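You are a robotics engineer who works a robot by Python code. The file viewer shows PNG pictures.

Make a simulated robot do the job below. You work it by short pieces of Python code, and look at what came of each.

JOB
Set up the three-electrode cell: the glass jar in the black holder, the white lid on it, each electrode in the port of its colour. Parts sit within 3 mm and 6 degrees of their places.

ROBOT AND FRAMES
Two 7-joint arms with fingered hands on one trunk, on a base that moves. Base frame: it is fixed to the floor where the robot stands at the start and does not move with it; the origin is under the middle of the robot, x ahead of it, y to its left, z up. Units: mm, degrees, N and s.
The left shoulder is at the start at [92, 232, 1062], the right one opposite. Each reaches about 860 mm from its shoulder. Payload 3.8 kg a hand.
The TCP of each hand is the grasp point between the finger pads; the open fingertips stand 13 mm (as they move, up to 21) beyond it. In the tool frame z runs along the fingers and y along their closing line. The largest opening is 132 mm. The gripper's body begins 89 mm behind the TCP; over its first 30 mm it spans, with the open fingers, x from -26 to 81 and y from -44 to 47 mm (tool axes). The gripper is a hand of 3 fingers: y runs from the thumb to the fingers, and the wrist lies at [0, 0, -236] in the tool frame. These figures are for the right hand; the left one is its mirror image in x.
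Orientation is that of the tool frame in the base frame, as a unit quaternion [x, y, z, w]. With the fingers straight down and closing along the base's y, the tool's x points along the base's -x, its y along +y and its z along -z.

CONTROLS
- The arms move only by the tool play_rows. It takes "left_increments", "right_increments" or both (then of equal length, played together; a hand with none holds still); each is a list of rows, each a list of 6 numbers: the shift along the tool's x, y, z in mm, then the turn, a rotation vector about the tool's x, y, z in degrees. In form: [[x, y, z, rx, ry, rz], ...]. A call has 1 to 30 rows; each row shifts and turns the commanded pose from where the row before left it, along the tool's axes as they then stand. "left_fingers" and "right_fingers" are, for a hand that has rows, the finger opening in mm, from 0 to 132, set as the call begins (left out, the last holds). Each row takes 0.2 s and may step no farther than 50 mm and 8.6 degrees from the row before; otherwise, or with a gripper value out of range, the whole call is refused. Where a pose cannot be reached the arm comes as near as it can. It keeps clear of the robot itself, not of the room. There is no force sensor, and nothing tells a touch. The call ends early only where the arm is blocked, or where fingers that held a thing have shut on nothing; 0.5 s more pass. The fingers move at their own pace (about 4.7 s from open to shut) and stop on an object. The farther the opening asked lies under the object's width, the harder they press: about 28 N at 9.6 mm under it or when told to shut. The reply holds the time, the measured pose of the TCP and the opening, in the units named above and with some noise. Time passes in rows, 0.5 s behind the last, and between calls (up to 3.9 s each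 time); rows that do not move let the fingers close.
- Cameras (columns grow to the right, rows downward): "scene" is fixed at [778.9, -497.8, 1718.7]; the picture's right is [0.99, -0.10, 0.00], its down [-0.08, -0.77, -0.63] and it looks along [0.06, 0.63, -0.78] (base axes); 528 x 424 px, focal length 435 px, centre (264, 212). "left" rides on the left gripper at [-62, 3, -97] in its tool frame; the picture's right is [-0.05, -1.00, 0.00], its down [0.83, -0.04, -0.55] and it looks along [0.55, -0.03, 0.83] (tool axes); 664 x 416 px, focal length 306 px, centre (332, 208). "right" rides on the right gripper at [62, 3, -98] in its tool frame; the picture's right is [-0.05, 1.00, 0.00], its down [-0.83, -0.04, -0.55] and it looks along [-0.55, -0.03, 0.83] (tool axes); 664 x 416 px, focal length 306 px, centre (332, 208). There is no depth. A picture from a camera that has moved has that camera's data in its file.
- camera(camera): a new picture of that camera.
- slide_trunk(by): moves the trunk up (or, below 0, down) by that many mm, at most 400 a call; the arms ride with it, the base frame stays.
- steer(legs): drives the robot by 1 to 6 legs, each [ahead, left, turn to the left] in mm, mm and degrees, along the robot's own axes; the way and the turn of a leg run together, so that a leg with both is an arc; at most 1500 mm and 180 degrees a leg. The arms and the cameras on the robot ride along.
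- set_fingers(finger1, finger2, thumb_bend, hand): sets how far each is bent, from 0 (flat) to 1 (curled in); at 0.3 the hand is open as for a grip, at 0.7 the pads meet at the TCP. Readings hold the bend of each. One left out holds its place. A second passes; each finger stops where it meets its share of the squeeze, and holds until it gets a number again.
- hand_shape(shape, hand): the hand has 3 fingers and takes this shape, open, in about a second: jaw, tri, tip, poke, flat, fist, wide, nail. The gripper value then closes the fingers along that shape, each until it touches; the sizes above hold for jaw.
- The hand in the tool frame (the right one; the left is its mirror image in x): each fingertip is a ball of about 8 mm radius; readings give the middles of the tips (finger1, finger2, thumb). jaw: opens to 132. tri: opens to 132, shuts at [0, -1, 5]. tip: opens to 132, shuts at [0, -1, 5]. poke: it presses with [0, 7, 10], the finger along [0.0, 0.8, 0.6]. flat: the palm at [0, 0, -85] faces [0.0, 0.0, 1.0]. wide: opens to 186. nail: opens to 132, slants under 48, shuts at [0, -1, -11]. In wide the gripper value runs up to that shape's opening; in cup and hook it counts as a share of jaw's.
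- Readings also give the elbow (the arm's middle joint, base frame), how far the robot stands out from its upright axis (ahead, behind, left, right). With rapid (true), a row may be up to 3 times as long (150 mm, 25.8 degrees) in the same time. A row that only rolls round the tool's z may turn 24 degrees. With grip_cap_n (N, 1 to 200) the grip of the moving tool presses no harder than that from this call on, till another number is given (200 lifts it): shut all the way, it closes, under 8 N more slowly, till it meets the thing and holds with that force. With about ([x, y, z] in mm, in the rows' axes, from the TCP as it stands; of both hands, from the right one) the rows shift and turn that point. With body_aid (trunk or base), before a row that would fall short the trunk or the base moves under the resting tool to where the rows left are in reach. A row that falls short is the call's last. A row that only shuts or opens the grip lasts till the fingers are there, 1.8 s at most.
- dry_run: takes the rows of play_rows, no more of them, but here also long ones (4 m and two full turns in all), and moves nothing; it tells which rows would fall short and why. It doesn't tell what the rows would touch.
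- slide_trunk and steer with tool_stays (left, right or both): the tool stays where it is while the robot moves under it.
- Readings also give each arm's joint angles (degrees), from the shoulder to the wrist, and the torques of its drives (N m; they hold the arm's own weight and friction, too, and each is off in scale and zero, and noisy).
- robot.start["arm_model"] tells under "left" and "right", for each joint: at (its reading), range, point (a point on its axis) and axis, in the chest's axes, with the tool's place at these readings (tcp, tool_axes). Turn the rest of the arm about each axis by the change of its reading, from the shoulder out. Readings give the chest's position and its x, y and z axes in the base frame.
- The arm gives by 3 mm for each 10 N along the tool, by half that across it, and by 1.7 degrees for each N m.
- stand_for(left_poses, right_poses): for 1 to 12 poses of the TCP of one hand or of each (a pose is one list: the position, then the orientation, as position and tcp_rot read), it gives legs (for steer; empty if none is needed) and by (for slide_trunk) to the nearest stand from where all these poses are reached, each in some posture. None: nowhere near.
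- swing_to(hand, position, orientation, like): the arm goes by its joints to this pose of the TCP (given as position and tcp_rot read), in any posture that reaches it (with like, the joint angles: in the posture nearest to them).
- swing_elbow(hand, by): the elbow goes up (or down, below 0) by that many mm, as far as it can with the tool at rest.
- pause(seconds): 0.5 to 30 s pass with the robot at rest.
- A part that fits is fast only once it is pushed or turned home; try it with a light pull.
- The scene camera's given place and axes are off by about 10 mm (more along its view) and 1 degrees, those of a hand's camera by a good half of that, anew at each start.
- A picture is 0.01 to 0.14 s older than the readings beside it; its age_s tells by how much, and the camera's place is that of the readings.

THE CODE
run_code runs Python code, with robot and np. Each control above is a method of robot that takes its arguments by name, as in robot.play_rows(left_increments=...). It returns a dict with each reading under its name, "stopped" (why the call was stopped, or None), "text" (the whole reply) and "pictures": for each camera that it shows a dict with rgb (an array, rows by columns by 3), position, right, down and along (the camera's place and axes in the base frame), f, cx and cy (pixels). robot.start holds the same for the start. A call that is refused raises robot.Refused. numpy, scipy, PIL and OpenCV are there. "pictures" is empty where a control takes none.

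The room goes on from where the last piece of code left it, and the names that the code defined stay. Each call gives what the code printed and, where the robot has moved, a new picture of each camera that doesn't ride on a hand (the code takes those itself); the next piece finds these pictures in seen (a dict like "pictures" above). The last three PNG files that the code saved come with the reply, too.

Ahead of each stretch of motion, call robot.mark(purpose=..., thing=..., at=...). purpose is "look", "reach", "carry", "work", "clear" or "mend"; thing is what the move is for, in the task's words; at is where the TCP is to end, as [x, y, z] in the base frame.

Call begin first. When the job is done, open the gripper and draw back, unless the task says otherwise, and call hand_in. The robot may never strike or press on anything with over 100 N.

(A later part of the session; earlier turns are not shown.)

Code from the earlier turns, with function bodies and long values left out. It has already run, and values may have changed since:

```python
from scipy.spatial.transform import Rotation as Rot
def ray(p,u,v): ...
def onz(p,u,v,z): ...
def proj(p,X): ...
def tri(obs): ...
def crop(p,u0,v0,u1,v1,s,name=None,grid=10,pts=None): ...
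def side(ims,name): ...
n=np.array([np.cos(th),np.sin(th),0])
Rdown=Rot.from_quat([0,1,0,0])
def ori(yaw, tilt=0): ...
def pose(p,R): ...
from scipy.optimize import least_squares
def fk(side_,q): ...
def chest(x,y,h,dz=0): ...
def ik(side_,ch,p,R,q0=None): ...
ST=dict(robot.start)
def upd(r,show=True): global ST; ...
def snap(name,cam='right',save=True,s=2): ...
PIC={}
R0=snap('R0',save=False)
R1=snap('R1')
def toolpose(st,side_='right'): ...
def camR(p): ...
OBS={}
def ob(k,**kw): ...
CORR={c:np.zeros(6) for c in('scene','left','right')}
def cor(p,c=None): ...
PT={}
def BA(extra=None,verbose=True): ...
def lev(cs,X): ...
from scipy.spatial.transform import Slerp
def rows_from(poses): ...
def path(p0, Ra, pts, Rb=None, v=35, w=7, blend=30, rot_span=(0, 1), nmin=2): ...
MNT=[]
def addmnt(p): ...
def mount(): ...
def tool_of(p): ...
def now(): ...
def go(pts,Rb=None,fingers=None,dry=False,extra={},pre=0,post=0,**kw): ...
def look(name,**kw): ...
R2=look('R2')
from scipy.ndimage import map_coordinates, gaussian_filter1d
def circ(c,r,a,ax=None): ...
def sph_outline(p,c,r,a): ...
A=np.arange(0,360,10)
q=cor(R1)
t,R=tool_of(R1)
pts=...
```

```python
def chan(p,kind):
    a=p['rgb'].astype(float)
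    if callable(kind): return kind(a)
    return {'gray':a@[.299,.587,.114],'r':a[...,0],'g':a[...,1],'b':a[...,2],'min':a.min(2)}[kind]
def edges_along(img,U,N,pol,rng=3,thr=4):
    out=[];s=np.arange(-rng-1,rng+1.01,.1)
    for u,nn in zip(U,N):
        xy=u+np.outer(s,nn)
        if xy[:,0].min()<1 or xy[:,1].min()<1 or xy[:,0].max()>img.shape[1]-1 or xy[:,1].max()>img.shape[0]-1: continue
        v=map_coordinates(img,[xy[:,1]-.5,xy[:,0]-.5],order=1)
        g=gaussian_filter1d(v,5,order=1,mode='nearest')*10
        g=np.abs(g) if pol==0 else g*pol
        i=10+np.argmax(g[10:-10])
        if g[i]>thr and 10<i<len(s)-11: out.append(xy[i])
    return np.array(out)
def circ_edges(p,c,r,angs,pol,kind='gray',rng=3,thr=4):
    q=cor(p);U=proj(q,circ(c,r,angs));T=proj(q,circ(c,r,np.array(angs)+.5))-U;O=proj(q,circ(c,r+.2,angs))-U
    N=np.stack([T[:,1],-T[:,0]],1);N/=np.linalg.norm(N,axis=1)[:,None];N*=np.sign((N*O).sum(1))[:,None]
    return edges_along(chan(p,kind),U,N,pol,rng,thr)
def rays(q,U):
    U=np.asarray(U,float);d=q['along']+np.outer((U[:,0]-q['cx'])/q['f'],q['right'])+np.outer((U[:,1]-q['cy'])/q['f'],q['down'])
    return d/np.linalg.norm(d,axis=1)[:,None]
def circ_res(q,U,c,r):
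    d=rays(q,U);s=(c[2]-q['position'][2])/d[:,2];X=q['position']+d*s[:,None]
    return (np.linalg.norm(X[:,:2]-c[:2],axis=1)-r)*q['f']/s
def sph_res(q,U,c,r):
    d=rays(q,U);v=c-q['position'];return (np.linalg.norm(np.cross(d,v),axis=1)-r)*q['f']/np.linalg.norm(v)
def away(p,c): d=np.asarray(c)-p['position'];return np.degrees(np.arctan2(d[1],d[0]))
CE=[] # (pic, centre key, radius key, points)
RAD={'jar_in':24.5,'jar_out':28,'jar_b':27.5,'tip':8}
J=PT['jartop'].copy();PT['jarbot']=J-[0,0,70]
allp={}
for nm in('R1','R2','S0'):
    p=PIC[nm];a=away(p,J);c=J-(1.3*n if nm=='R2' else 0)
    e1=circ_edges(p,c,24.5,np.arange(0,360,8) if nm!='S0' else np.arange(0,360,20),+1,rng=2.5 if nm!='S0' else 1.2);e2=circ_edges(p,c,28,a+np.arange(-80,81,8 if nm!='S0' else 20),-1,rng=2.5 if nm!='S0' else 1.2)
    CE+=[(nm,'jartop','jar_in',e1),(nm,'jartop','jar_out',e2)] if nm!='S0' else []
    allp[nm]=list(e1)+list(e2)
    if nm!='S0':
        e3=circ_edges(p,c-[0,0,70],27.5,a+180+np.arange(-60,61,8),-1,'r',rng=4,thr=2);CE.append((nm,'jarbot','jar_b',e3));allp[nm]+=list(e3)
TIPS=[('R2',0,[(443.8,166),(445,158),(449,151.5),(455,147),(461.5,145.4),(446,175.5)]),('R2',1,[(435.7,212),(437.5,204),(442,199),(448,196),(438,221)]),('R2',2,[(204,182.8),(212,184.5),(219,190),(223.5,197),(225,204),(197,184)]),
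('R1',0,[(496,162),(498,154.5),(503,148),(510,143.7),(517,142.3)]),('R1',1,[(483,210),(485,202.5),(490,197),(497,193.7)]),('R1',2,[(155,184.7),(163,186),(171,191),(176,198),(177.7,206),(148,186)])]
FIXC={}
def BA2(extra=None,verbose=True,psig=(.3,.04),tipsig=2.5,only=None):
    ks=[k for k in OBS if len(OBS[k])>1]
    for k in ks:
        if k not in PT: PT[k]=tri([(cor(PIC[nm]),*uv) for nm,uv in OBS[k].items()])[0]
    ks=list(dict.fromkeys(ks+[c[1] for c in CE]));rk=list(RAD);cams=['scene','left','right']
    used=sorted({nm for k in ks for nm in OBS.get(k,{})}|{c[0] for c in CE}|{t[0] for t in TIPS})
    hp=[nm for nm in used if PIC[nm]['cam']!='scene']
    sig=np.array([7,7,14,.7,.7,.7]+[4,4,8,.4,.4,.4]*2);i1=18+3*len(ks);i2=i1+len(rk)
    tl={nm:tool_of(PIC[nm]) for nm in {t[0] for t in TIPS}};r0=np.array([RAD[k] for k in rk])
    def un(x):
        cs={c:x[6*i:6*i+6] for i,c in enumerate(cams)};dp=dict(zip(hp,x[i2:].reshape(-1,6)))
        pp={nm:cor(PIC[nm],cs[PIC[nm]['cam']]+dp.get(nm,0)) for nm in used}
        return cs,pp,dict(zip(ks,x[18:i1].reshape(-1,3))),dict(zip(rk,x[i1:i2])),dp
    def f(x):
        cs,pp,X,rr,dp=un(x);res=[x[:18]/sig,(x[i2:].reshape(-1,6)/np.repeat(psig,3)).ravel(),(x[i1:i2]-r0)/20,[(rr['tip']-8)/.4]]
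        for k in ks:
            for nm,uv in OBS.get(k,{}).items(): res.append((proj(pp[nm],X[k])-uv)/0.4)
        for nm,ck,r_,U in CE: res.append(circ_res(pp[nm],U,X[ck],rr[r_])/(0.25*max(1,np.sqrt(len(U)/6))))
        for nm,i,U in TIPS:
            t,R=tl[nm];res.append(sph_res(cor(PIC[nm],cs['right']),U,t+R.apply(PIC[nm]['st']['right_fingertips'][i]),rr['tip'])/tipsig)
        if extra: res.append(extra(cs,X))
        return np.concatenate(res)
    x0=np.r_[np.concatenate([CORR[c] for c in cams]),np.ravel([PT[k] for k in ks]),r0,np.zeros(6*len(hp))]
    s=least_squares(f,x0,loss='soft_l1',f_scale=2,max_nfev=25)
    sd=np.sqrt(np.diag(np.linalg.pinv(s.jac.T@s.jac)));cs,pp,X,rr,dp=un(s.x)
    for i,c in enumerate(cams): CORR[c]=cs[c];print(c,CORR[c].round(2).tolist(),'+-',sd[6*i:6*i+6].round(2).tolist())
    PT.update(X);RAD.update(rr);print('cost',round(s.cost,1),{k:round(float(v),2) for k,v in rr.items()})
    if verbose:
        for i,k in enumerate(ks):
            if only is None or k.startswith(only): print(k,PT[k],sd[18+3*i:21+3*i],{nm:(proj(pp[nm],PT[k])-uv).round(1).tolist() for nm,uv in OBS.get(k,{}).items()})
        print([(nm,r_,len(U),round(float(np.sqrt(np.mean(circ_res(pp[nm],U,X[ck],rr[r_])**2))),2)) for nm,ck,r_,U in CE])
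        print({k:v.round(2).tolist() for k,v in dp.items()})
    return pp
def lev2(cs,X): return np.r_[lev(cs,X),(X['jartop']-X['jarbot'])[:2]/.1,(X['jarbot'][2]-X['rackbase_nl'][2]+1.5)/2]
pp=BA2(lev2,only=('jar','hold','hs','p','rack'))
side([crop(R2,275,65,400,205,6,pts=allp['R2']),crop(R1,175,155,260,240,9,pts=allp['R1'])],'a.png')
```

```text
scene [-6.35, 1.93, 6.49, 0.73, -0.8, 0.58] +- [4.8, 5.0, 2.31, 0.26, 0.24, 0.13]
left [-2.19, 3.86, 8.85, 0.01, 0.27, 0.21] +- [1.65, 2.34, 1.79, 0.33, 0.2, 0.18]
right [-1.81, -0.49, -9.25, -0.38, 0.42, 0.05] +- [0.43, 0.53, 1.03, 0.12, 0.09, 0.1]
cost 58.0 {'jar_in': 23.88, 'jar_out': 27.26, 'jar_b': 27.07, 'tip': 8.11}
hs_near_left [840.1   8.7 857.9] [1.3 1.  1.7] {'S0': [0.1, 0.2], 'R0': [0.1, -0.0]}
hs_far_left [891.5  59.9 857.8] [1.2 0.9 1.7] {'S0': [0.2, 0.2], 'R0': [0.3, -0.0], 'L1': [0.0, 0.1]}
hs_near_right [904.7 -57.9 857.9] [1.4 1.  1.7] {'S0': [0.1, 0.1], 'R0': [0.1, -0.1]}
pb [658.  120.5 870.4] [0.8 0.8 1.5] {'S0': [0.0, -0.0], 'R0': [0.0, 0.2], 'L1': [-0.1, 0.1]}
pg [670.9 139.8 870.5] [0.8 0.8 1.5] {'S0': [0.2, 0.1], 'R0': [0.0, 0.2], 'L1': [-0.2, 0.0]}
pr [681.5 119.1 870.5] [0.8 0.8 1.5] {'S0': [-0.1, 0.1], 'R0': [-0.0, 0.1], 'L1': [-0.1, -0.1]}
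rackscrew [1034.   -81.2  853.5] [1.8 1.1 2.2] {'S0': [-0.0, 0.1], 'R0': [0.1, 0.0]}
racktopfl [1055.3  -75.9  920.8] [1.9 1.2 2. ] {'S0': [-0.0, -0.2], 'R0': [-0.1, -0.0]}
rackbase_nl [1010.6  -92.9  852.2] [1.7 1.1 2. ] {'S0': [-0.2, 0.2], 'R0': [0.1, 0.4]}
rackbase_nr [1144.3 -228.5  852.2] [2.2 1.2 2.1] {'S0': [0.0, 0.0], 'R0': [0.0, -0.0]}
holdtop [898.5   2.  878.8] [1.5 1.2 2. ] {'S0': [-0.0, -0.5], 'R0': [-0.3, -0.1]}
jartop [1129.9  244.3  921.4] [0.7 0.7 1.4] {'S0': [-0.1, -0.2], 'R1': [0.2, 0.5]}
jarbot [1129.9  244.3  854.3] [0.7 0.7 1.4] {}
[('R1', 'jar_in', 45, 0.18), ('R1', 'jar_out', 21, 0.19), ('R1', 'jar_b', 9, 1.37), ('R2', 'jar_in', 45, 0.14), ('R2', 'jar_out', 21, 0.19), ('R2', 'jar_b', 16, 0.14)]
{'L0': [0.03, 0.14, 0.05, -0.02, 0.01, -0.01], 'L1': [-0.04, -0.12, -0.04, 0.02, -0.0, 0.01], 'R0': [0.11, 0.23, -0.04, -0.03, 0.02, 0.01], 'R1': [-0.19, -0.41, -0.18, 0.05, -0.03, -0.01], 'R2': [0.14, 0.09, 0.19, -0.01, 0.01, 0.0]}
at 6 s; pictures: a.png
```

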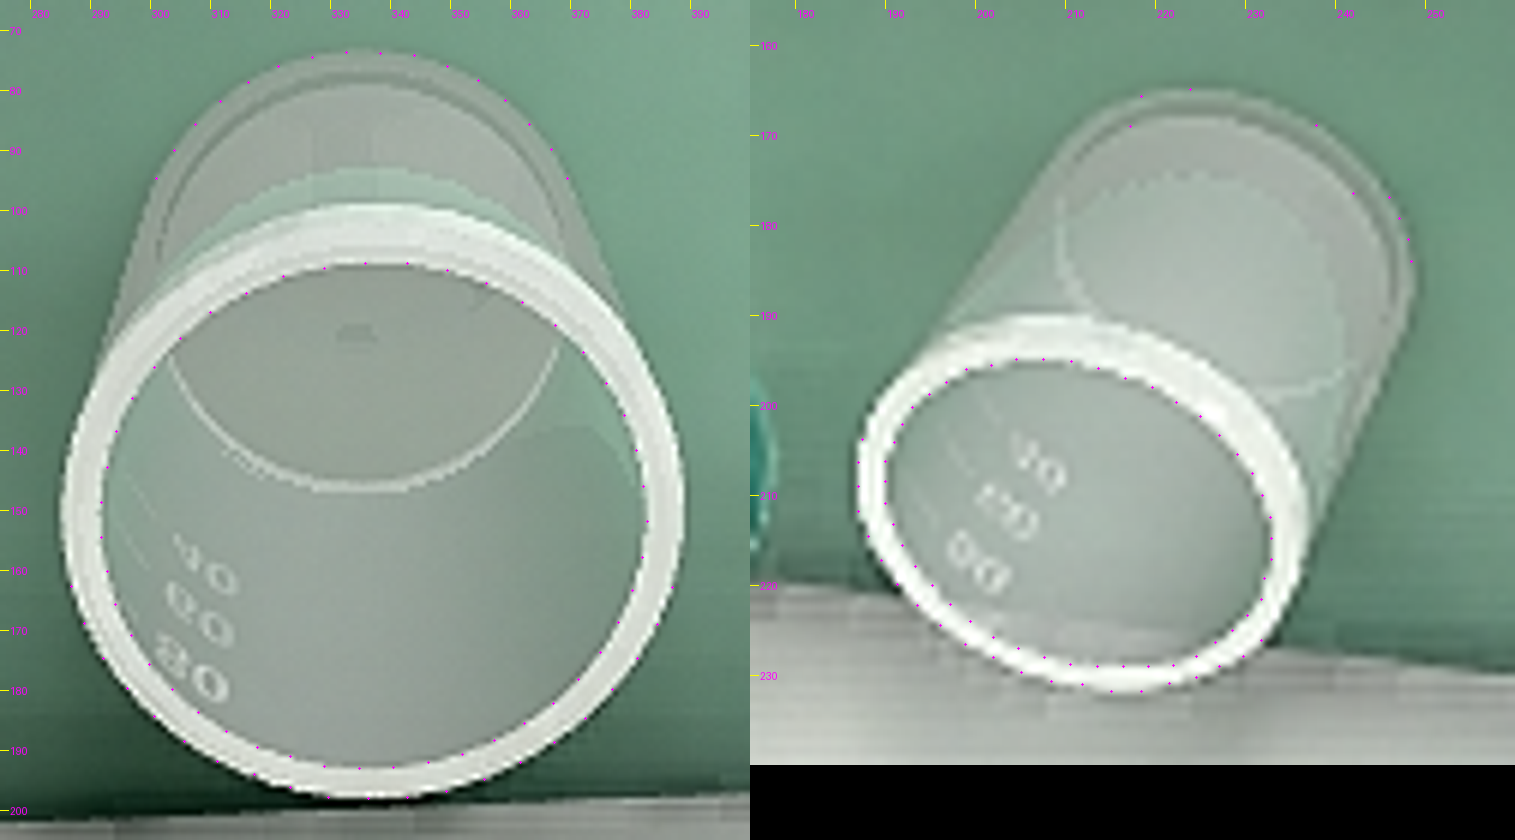

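```python
CE[:]=[c for c in CE if not(c[0]=='R1' and c[2]=='jar_b')]
robot.mark(purpose='reach',thing='glass jar',at=[1130,244.3,907])
go([[1130,244.3,907]],ori(45),fingers=72,v=22)
R3=look('R3')
Z=[[0.]*6]
r=upd(robot.play_rows(right_increments=Z,right_fingers=0,grip_cap_n=16));print(r['text'].split('\n')[-3:])
R4=look('R4')
```

```text
4 rows
stopped None
  time 7.5
  right_position [1129.4, 243.3, 907.0]
  right_tcp_rot [-0.382, 0.924, -0.002, -0.003]
  right_grip_width 70.2
  right_fingertips [[12.0, 41.6, 5.0], [-12.3, 42.2, 5.4], [0.4, -43.4, 4.0]]
  right_bend [0.49, 0.49, 0.49]
  right_joint angles [124.3, 60.2, -90.0, 48.0, -74.7, 92.8, 116.8]
  right_joint torques [17.24, 5.06, 5.27, -1.84, 0.01, 0.03, 0.12]
  robot x, y, heading [489.5, -136.0, 57.4]
  chest position [514.2, -98.1, 1046.4]
["right joints allow a turn about the tool's z of: [50.0, -290.0]"]
R3 tool [1129.4  244.8  906.8] [44.95, 0.18, -0.19] mnt [61.29, 4.52, -96.78]
stopped None
  time 9.3
  right_position [1129.4, 243.4, 906.8]
  right_tcp_rot [-0.382, 0.924, -0.001, -0.001]
  right_grip_width 45.9
  right_fingertips [[11.8, 30.8, 5.2], [-11.8, 30.3, 5.0], [0.2, -31.6, 4.6]]
  right_bend [0.56, 0.57, 0.56]
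  right_joint angles [124.2, 60.3, -89.9, 48.3, -74.7, 92.6, 117.0]
  right_joint torques [17.17, 4.47, 5.39, -1.87, 0.02, 0.03, 0.1]
  robot x, y, heading [489.5, -136.0, 57.4]
  chest position [514.3, -98.2, 1046.4]
['stands out: [714.0, 280.0, 454.0, 449.0]', 'chest position: [514.3, -98.2, 1046.4]', 'chest axes: [[0.4708, 0.7341, -0.4893], [-0.8418, 0.5398, 0.0], [0.2642, 0.4119, 0.8721]]']
R4 tool [1129.5  244.5  906.6] [44.9, 0.16, -0.08] mnt [61.07, 4.34, -96.95]
at 9 s; pictures: scene, R3.png, R4.png
```

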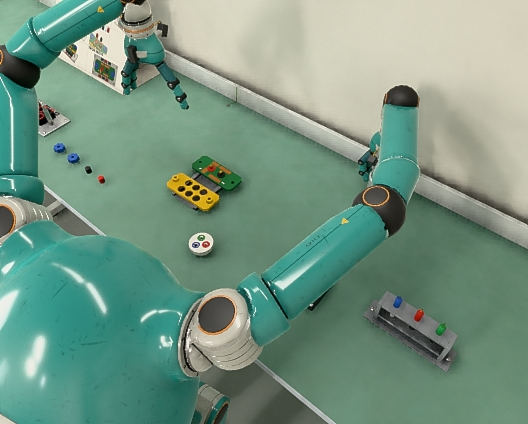

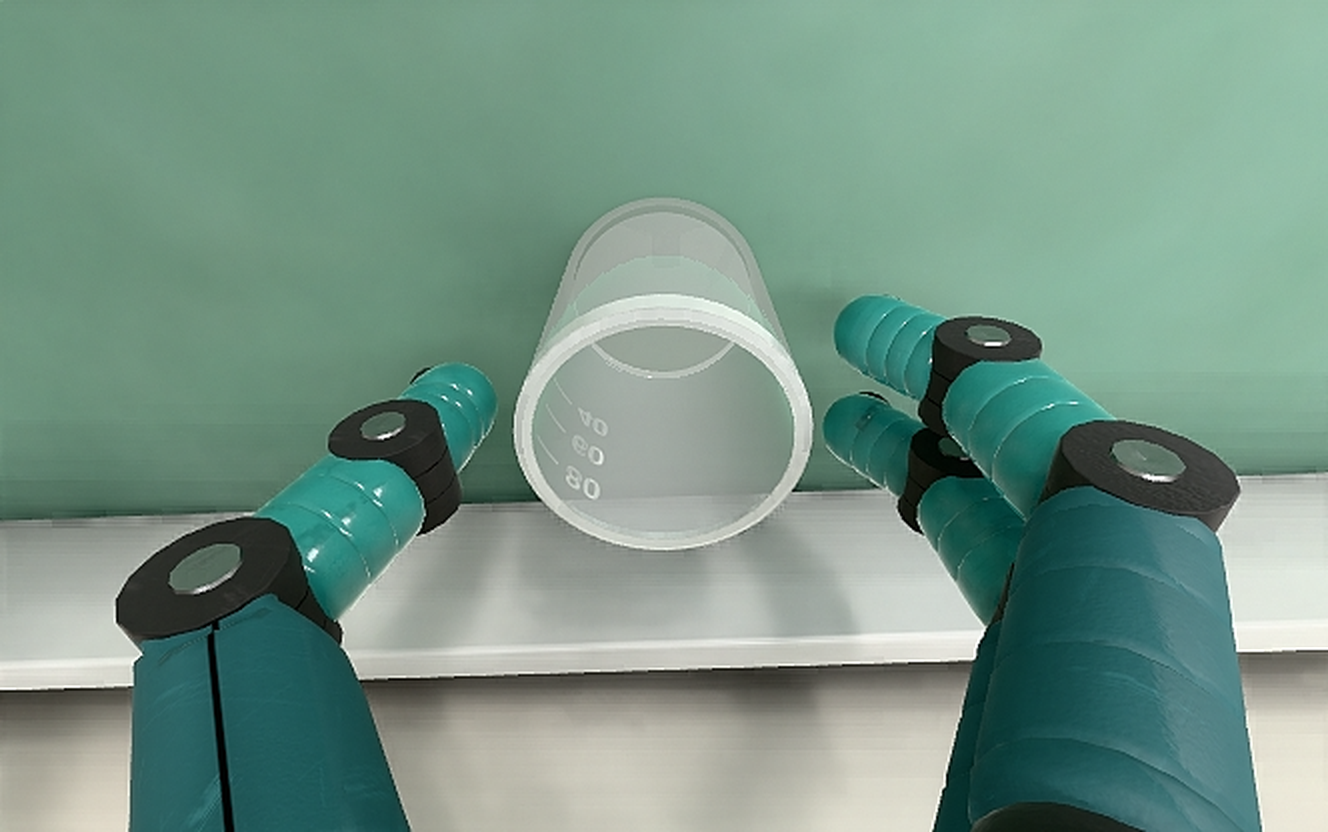

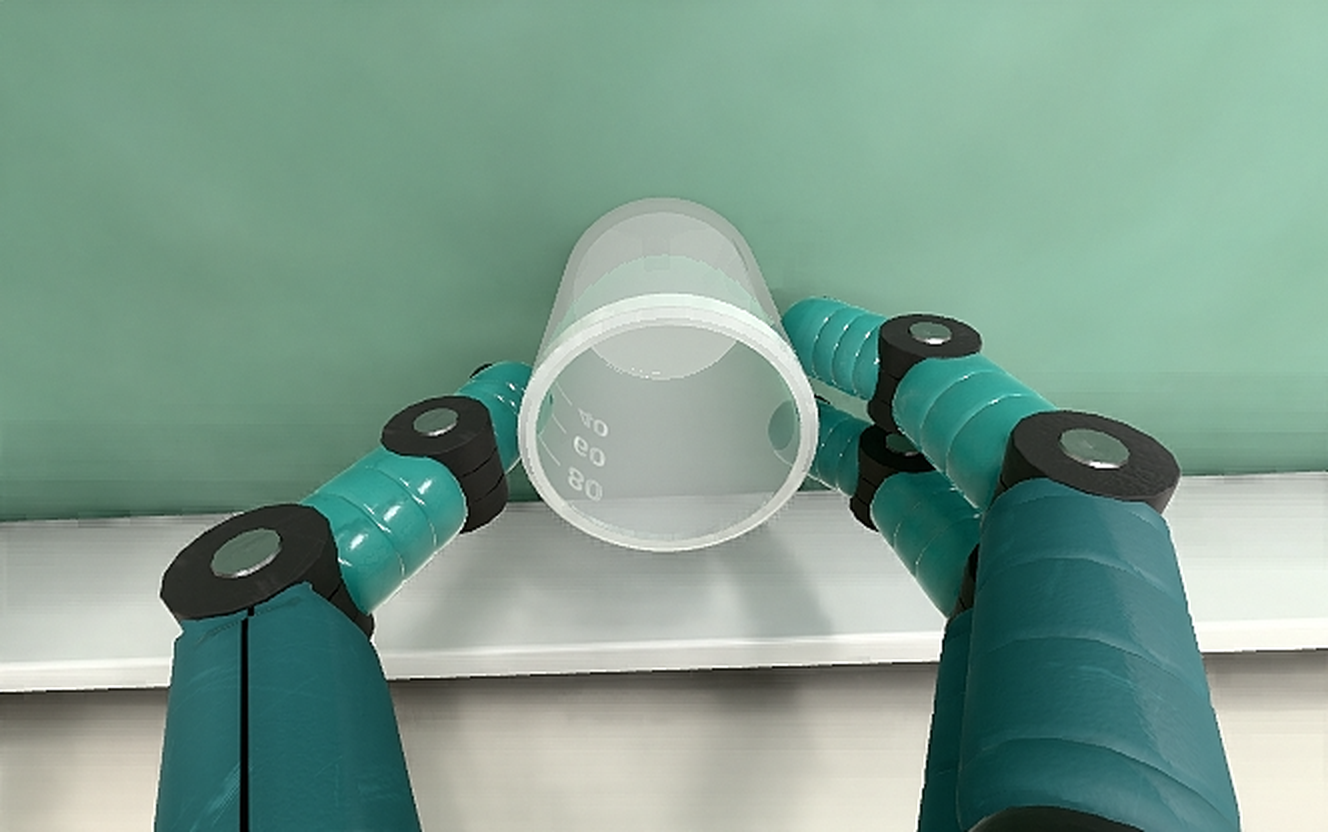

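```python
J=PT['jartop'].copy()
nm='R3';p=R3;a=away(p,J)
e1=circ_edges(p,J,RAD['jar_in'],np.arange(0,360,8),+1,rng=4);e2=circ_edges(p,J,RAD['jar_out'],a+np.arange(-80,81,8),-1,rng=4)
e3=circ_edges(p,PT['jarbot'],RAD['jar_b'],a+180+np.arange(-60,61,8),-1,'r',rng=3,thr=2)
CE+=[(nm,'jartop','jar_in',e1),(nm,'jartop','jar_out',e2),(nm,'jarbot','jar_b',e3)]
def lev2(cs,X): return np.r_[lev(cs,X),(X['jartop']-X['jarbot'])[:2]/.1,(X['jarbot'][2]-X['rackbase_nl'][2]+1.5)/3]
pp=BA2(lev2,only=('jar','hold','hs','p','rack'))
crop(R3,245,90,420,285,5,'a.png',pts=list(e1)+list(e2)+list(e3))
```

```text
scene [-7.22, 1.74, 5.28, 0.67, -0.77, 0.6] +- [4.83, 4.96, 2.32, 0.26, 0.24, 0.12]
left [-2.21, 4.0, 9.89, 0.05, 0.25, 0.23] +- [1.64, 2.34, 1.78, 0.34, 0.2, 0.18]
right [-2.34, -0.61, -9.34, -0.28, 0.4, 0.05] +- [0.39, 0.51, 1.02, 0.1, 0.07, 0.09]
cost 112.4 {'jar_in': 23.97, 'jar_out': 27.24, 'jar_b': 27.11, 'tip': 8.14}
hs_near_left [839.8   8.3 856.7] [1.2 0.9 1.7] {'S0': [0.1, 0.2], 'R0': [0.1, -0.0]}
hs_far_left [891.1  59.3 856.6] [1.2 0.9 1.7] {'S0': [0.1, 0.3], 'R0': [0.3, 0.0], 'L1': [0.0, 0.1]}
hs_near_right [904.4 -58.5 856.8] [1.4 0.9 1.7] {'S0': [0.1, 0.1], 'R0': [0.1, -0.1]}
pb [657.5 120.2 869.5] [0.8 0.8 1.5] {'S0': [0.0, -0.1], 'R0': [-0.0, 0.2], 'L1': [-0.2, 0.1]}
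pg [670.5 139.5 869.6] [0.8 0.8 1.5] {'S0': [0.2, 0.1], 'R0': [0.0, 0.2], 'L1': [-0.3, 0.0]}
pr [681.  118.8 869.6] [0.8 0.8 1.5] {'S0': [-0.1, 0.1], 'R0': [-0.0, 0.1], 'L1': [-0.1, -0.1]}
rackscrew [1034.1  -81.7  851.8] [1.8 1.1 2.2] {'S0': [-0.0, 0.1], 'R0': [0.1, 0.0]}
racktopfl [1055.6  -76.4  919.3] [1.9 1.2 2. ] {'S0': [-0.0, -0.1], 'R0': [-0.1, -0.0]}
rackbase_nl [1011.   -93.3  850.2] [1.7 1.1 2.1] {'S0': [-0.1, 0.2], 'R0': [0.2, 0.3]}
rackbase_nr [1144.9 -229.3  850.3] [2.2 1.1 2.1] {'S0': [0.0, 0.0], 'R0': [0.0, -0.0]}
holdtop [898.3   1.5 877.5] [1.5 1.1 2. ] {'S0': [-0.0, -0.4], 'R0': [-0.3, -0.1]}
jartop [1130.   243.5  921.1] [0.6 0.6 1.2] {'S0': [-0.1, -0.3], 'R1': [0.1, 0.5]}
jarbot [1130.   243.6  853.1] [0.6 0.6 1.6] {}
[('R1', 'jar_in', 45, 0.23), ('R1', 'jar_out', 21, 0.2), ('R2', 'jar_in', 45, 0.16), ('R2', 'jar_out', 21, 0.2), ('R2', 'jar_b', 16, 0.15), ('R3', 'jar_in', 45, 1.96), ('R3', 'jar_out', 21, 0.23), ('R3', 'jar_b', 16, 0.12)]
{'L0': [0.05, 0.14, 0.07, -0.02, 0.01, -0.01], 'L1': [-0.06, -0.12, -0.05, 0.02, -0.01, 0.01], 'R0': [0.1, 0.23, -0.02, -0.03, 0.02, 0.01], 'R1': [-0.11, -0.37, -0.1, 0.03, -0.02, -0.0], 'R2': [0.08, -0.0, 0.08, -0.01, 0.01, 0.0], 'R3': [-0.03, 0.11, 0.04, 0.01, -0.01, -0.0]}
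at 9 s; pictures: a.png
```

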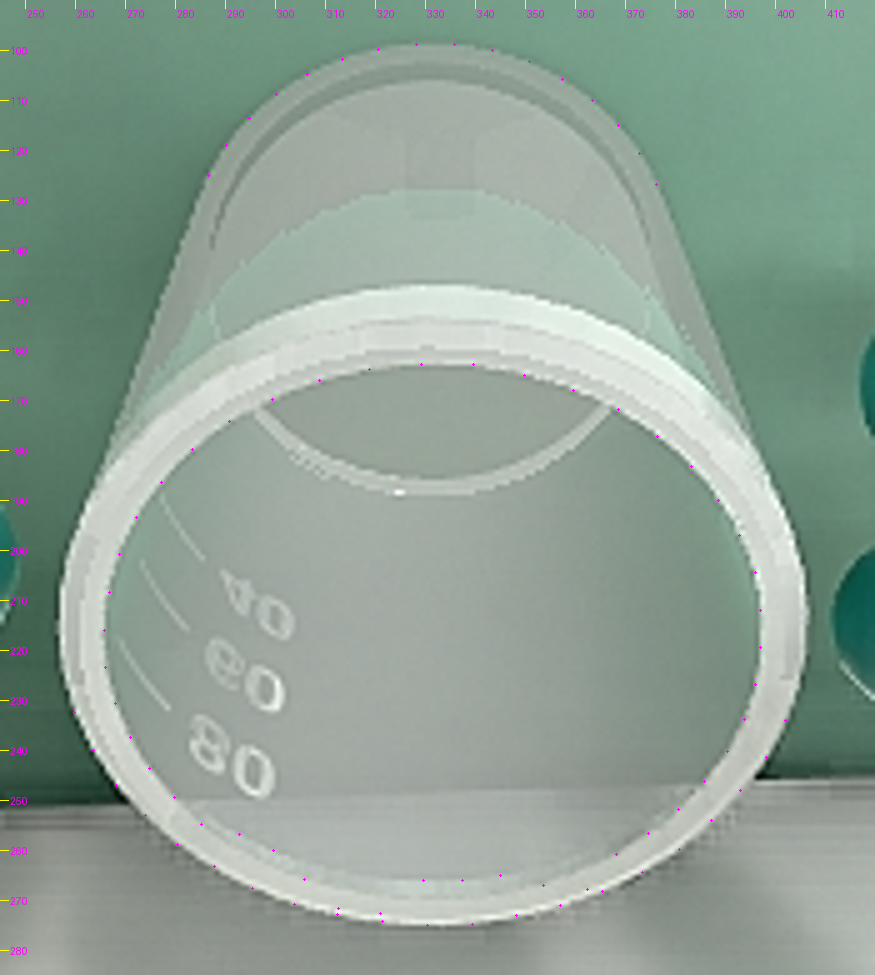

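```python
def trim_near(nm,U,c):
    q=cor(PIC[nm]);X=np.array([onz(q,u,v,c[2]) for u,v in U])-c;d=(c-q['position'])[:2];d/=np.linalg.norm(d)
    return U[X[:,:2]@d<3]
CE[:]=[(nm,ck,rk,trim_near(nm,U,PT[ck]) if rk=='jar_in' else U) for nm,ck,rk,U in CE]
robot.mark(purpose='carry',thing='glass jar',at=[898,2,913])
r=upd(robot.slide_trunk(by=80));print(r['text'].split('\n')[-6:],r['left_position'])
R5=look('R5')
```

```text
stopped None
  time 10.8
  right_position [1131.2, 244.8, 983.0]
  right_tcp_rot [-0.382, 0.924, -0.003, -0.002]
  right_grip_width 46.3
  right_fingertips [[11.8, 30.8, 5.2], [-11.8, 30.3, 5.0], [0.2, -31.6, 4.6]]
  right_bend [0.56, 0.57, 0.56]
  right_joint angles [111.1, 48.0, -81.0, 29.8, -81.7, 95.6, 108.4]
  right_joint torques [19.37, 6.11, 4.12, -1.19, -0.03, 0.03, 0.11]
  robot x, y, heading [489.5, -135.9, 57.4]
  chest position [499.5, -118.5, 1130.0]
['right_elbow: [971.5, -5.2, 1189.2]', 'trunk travel left (down, up): [-427.0, 54.0]', 'robot x, y, heading: [489.5, -135.9, 57.4]', 'stands out: [710.0, 280.0, 443.0, 407.0]', 'chest position: [499.5, -118.5, 1130.0]', 'chest axes: [[0.5083, 0.7926, -0.3368], [-0.8418, 0.5399, 0.0001], [0.1819, 0.2835, 0.9416]]'] [606.3, 356.8, 1208.9]
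R5 tool [1130.6  245.   984.5] [44.95, 0.12, -0.42] mnt [62.19, 4.4, -98.95]
at 11 s; pictures: scene, R5.png
```

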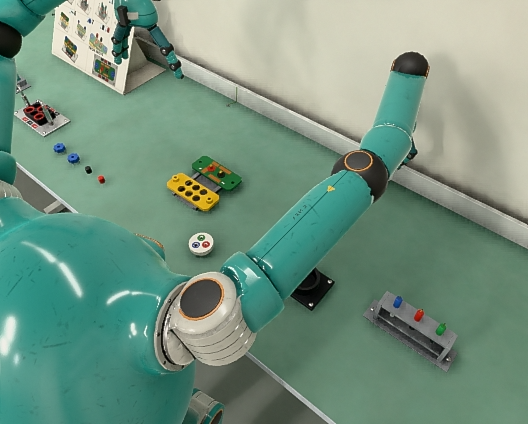

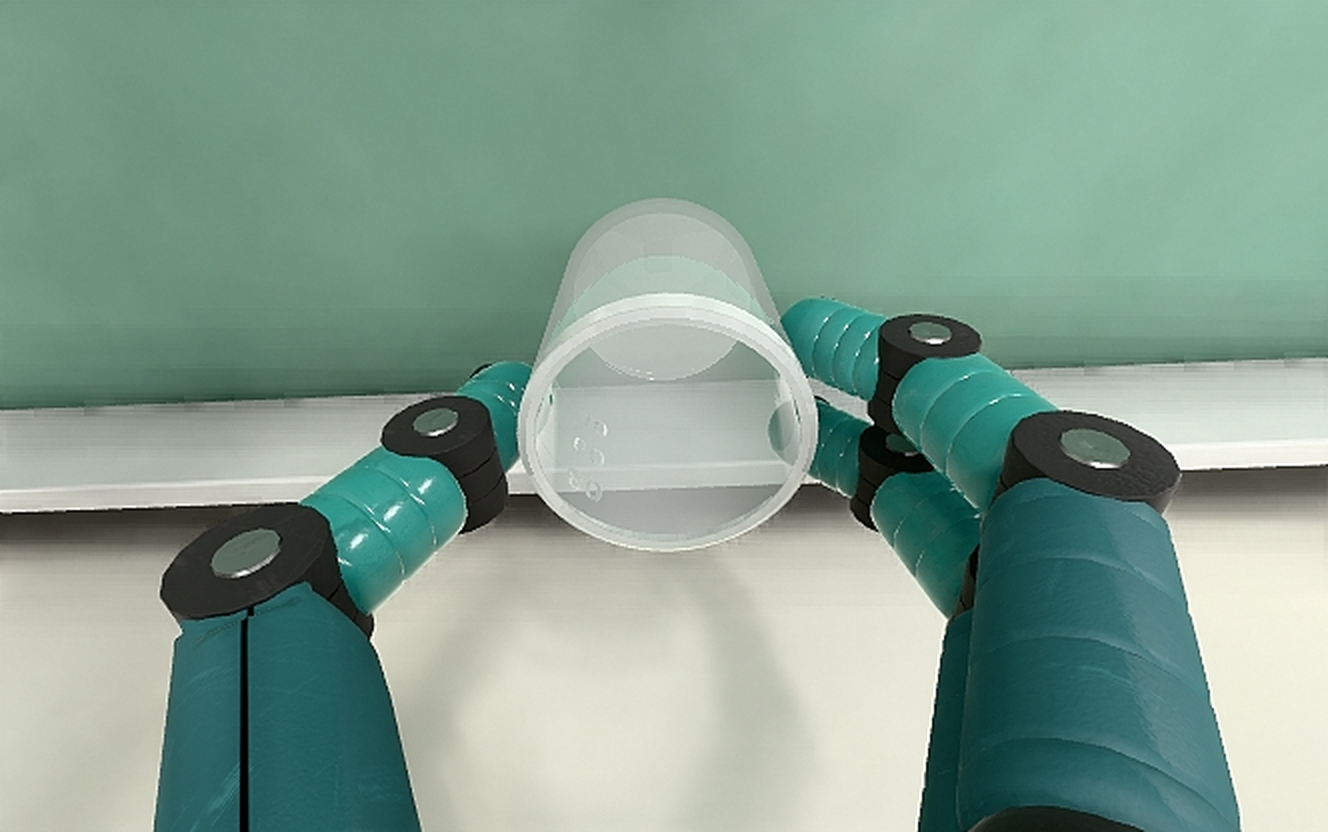

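```python
def chnow(back=0):
    h=np.radians(ST['robot x, y, heading'][2]);return np.array(ST['chest position'])-back*np.array([np.cos(h),np.sin(h),0]),np.array(ST['chest axes']).T
q=ST['right_joint angles'];ok=True
for k,p,R in [('hold',[898,2,912],ori(120)),('lid',[670,126,868],ori(135)),('holdup',[898,2,1040],ori(135)),('gr',[1128,-176,1040],ori(135)),('bl',[1064,-111,945],ori(135))]:
    q,e,m_,el=ik('right',chnow(130),p,R,q);print('  ',k,q,round(e,1),round(m_),el);ok&=(e<1 and m_>10)
assert ok
upd(robot.steer(legs=[[-130,0,0]]));print(ST['text'].split('\n')[-1])
go([[898.3,1.5,960]],ori(120),w=8)
R6=look('R6');S6=snap('S6','scene',save=False)
```

```text
hold [100.   79.9 -78.9 110.5 -82.9  81.4  79.9] 0.0 34 [ 970.6 -285.3 1189. ]
   lid [106.4  39.6 -82.  100.  -89.1  81.2  95.3] 0.0 34 [ 877.6  -84.5 1149.4]
   holdup [115.4  81.8 -77.1 105.2 -71.2  95.1  62.2] 0.0 20 [ 958.9 -288.6 1240.5]
   gr [119.4 103.7 -94.9  79.6 -74.1  95.7  12.7] 0.0 19 [ 946.1 -410.3 1238.4]
   bl [112.3  99.1 -98.9  95.1 -74.4  79.5  29.1] 0.0 35 [ 956.  -386.  1227.7]
stopped None
  time 12.7
  right_position [1061.2, 135.5, 985.0]
  right_tcp_rot [-0.381, 0.924, -0.002, -0.001]
  right_grip_width 46.3
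  right_fingertips [[11.8, 30.8, 5.2], [-11.8, 30.3, 5.0], [0.2, -31.6, 4.6]]
  right_bend [0.56, 0.57, 0.56]
  right_joint angles [111.2, 48.3, -81.0, 30.1, -81.4, 95.5, 108.6]
  right_joint torques [19.25, 5.52, 4.0, -1.43, -0.01, 0.16, 0.06]
  robot x, y, heading [419.4, -243.2, 57.6]
  chest position [430.8, -226.3, 1130.3]
chest axes: [[0.5084, 0.7927, -0.3364], [-0.8418, 0.5399, 0.0001], [0.1816, 0.2831, 0.9417]]
13 rows
stopped None
  time 15.6
  right_position [898.2, 1.3, 960.2]
  right_tcp_rot [0.866, -0.499, -0.001, -0.003]
  right_grip_width 45.7
  right_fingertips [[11.8, 30.8, 5.2], [-11.8, 30.3, 5.0], [0.2, -31.6, 4.6]]
  right_bend [0.56, 0.57, 0.56]
  right_joint angles [101.8, 81.3, -73.2, 110.4, -79.3, 87.9, 79.7]
  right_joint torques [12.55, 5.25, 7.37, -1.96, 0.03, 0.18, 0.0]
  robot x, y, heading [419.3, -243.4, 57.6]
  chest position [431.4, -227.0, 1131.0]
["right joints allow a turn about the tool's z of: [90.0, -250.0]"]
R6 tool [898.6   0.7 961.3] [120.1, -0.13, 0.3] mnt [62.67, 3.93, -98.81]
at 16 s; pictures: scene, R6.png
```

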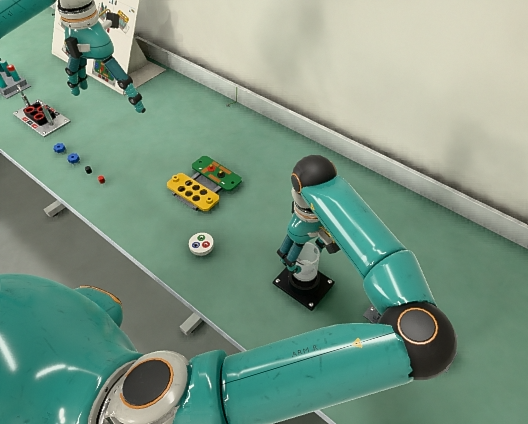

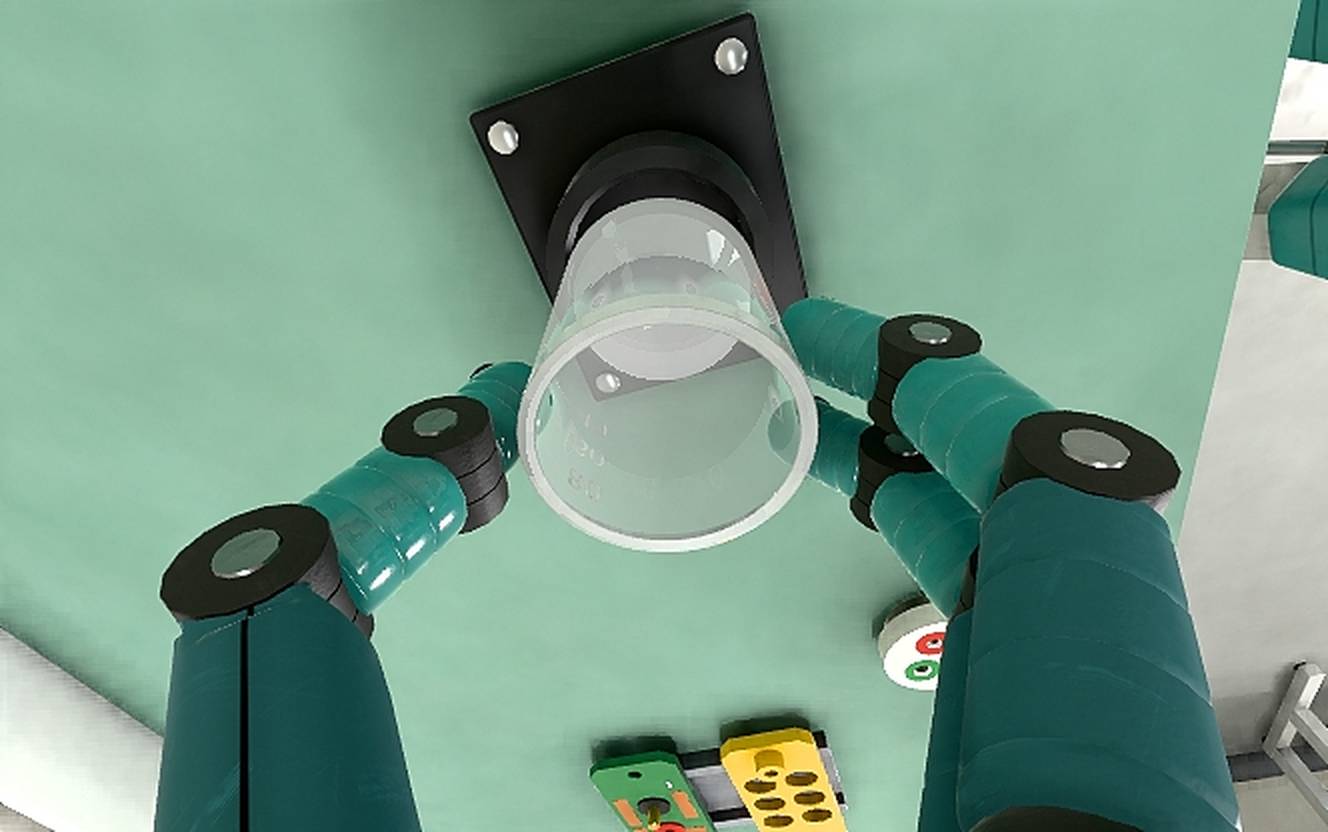

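```python
def gam(p,g=.5):
    q=dict(p);q['rgb']=(255*(p['rgb']/255.)**g).astype(np.uint8);return q
q=cor(R6);H=PT['holdtop']
pts=list(proj(q,circ(H,28,A)))+list(proj(q,circ(H,34,A)))+[proj(q,PT[k]) for k in PT]
crop(gam(R6),225,0,415,215,5,'a.png',pts=pts)
side([crop(R6,285,355,435,416,7,pts=pts),crop(R6,425,290,480,350,10,pts=pts)],'b.png')
side([crop(R6,238,55,266,83,14),crop(R6,351,14,379,42,14),crop(R6,290,177,318,205,14),crop(S6,270,220,345,315,8)],'c.png')
```

```text
at 16 s; pictures: a.png, b.png, c.png
```

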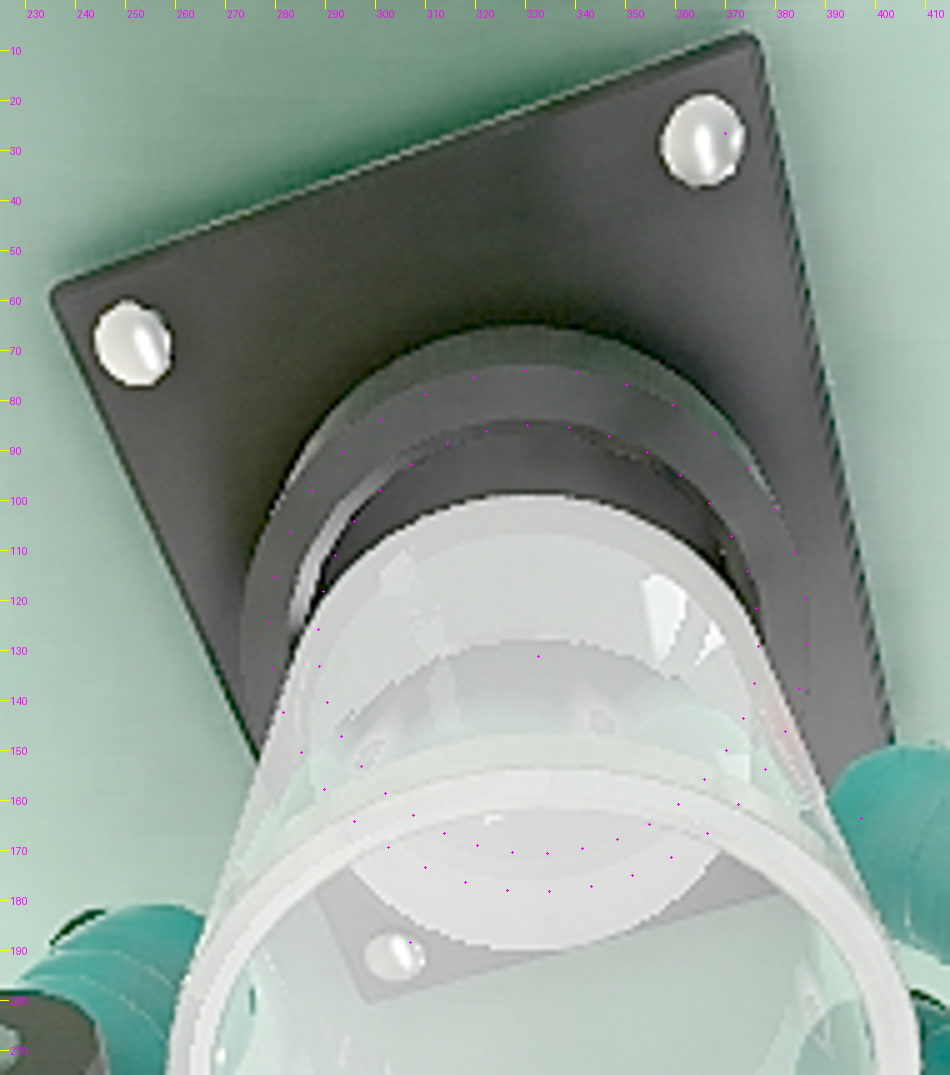

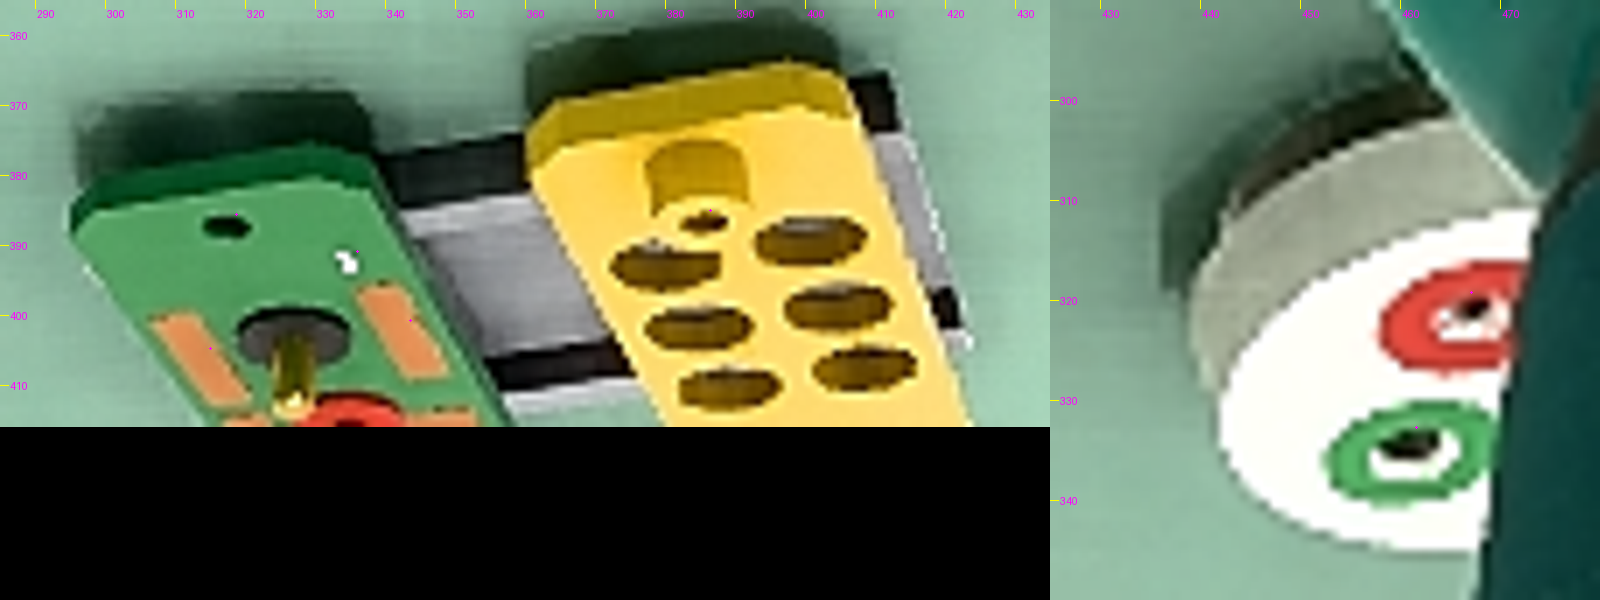

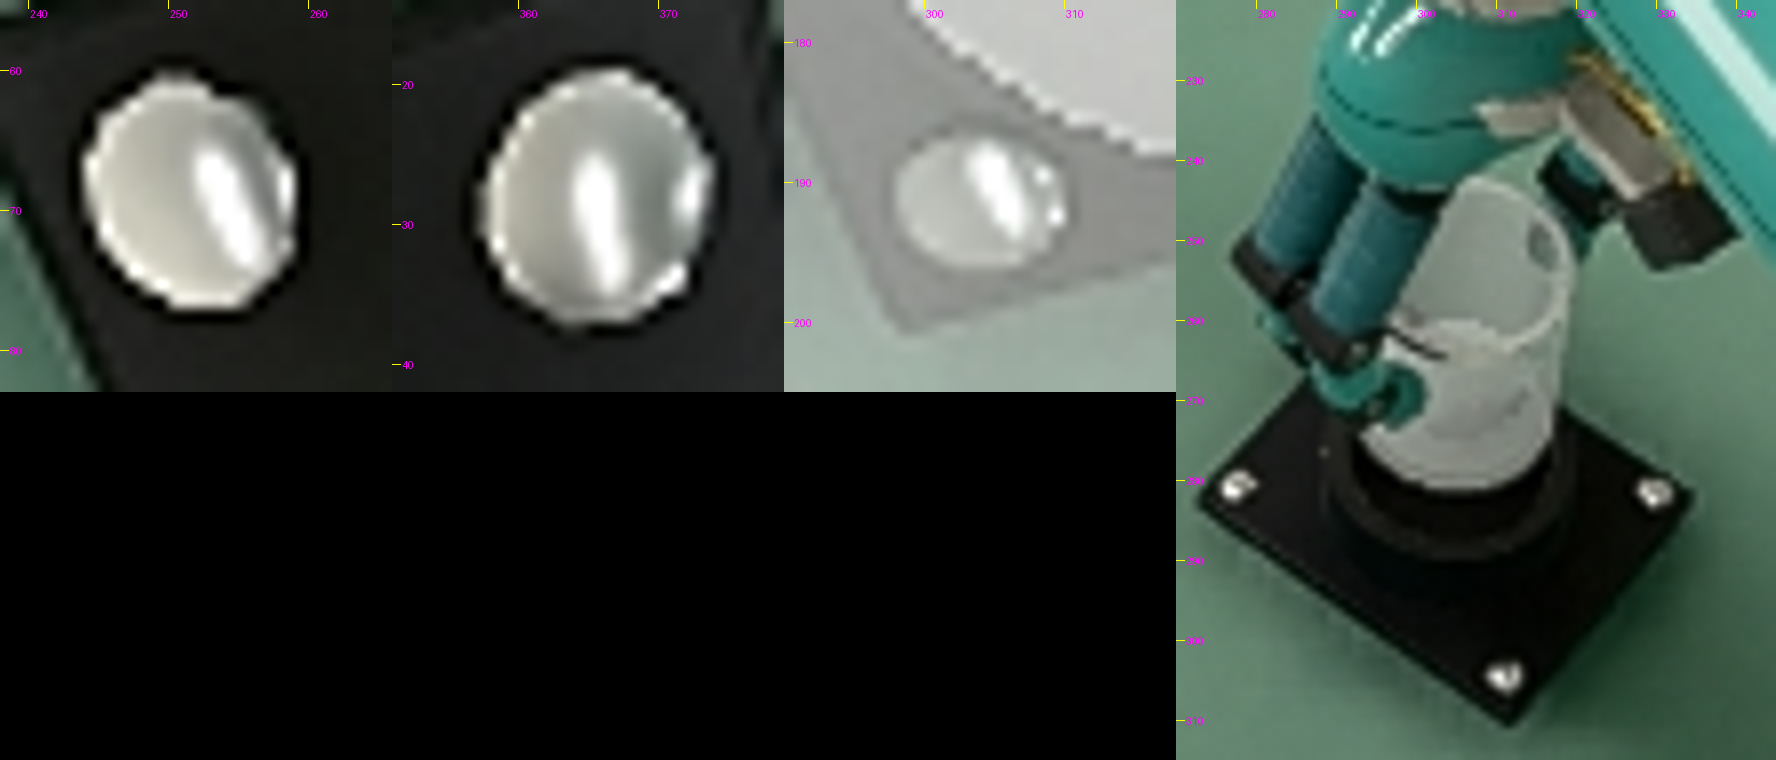

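```python
ob('hs_far_right',S0=(329.6,281.5),R6=(251.6,68.7));ob('hs_near_right',R6=(365.5,28));ob('hs_far_left',R6=(304,191.3))
ob('gholeR',R6=(317.3,387.3));ob('gminus',R6=(334.4,392.3));ob('gpad1',R6=(342.3,402.5));ob('gpad2',R6=(313.6,406.4));ob('yR',R6=(385.5,386.7))
ob('pg',R6=(461.3,335.3));ob('pr',R6=(466.9,321.8))
OBS.pop('holdtop',None)
def lev3(cs,X):
    m=np.mean([X[k] for k in('hs_near_left','hs_far_left','hs_near_right','hs_far_right')],0)
    r=[lev2(cs,X),[(X['hs_far_right'][2]-m[2])/.3],(X['hs_near_left']+X['hs_far_right']-X['hs_far_left']-X['hs_near_right'])/.3]
    if 'holdbase' in X: r.append((X['holdbase']-X['holdtop'])[:2]/.1)
    return np.concatenate(r)
pp=BA2(lev3,verbose=False)
m=np.mean([PT[k] for k in('hs_near_left','hs_far_left','hs_near_right','hs_far_right')],0);print('screw centre',m)
H=np.r_[m[:2],m[2]+21.5];PT['holdtop']=H;PT['holdbase']=m-[0,0,2]
G6=gam(R6);a=away(R6,H)+180
e1=circ_edges(G6,H,29.2,a+np.arange(-76,77,6),0,'g',rng=2.5,thr=2);e2=circ_edges(G6,H,35,a+np.arange(-60,61,6),0,'b',rng=2.5,thr=1.5)
e3=circ_edges(G6,PT['holdbase'],35,a+np.arange(-50,51,6),-1,'g',rng=2.5,thr=2)
q=cor(R6)
side([crop(G6,260,55,400,190,6,pts=list(e1)+list(e2)+list(e3)),crop(G6,260,55,400,190,6,pts=list(proj(q,circ(H,29.2,A)))+list(proj(q,circ(H,35,A)))+list(proj(q,circ(PT['holdbase'],35,A))))],'a.png')
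def fitc(p,sets,c0,fixz=False):
    q=cor(p)
    def f(x):
        c=np.r_[x[:2],c0[2] if fixz else x[2]]
        return np.concatenate([circ_res(q,U,c,r) for U,r in sets])
    s=least_squares(f,np.array(c0,float)[:2 if fixz else 3],loss='soft_l1',f_scale=.5);return np.r_[s.x[:2],c0[2] if fixz else s.x[2]],round(float(np.sqrt(np.mean(s.fun**2))),2)
def jarfit(p,top):
    a=away(p,top)
    for it in range(2):
        j1=circ_edges(p,top,RAD['jar_out'],a+np.arange(-80,81,8),-1,'r',rng=4-it*2);j2=circ_edges(p,top,RAD['jar_in'],a+180+np.r_[np.arange(-100,-40,6),np.arange(44,101,6)],+1,'r',rng=4-it*2)
        top,e=fitc(p,[(j1,RAD['jar_out']),(j2,RAD['jar_in'])],top)
    bot=top-(PT['jartop']-PT['jarbot'])
    j3=circ_edges(p,bot,RAD['jar_b'],a+180+np.arange(-60,61,8),-1,'r',rng=4);bot,e_=fitc(p,[(j3,RAD['jar_b'])],bot,True)
    print('jar top',top,e,'bot',bot,e_);return top,bot
t,R=tool_of(R6);jarfit(R6,t+[0,0,14])
```

```text
scene [-2.15, -3.13, 5.62, 0.47, -1.01, 0.67] +- [3.61, 4.08, 2.1, 0.22, 0.19, 0.11]
left [-1.66, 4.21, 7.52, -0.05, 0.21, 0.09] +- [1.35, 2.19, 1.46, 0.31, 0.16, 0.14]
right [-2.21, -0.82, -8.44, -0.33, 0.52, 0.12] +- [0.38, 0.49, 0.86, 0.08, 0.07, 0.08]
cost 41.6 {'jar_in': 23.95, 'jar_out': 27.28, 'jar_b': 27.1, 'tip': 8.07}
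screw centre [898.8   1.8 858.1]
jar top [899.   -0.6 976.9] 0.63 bot [899.2   1.  909.2] 0.15
at 16 s; pictures: a.png
```

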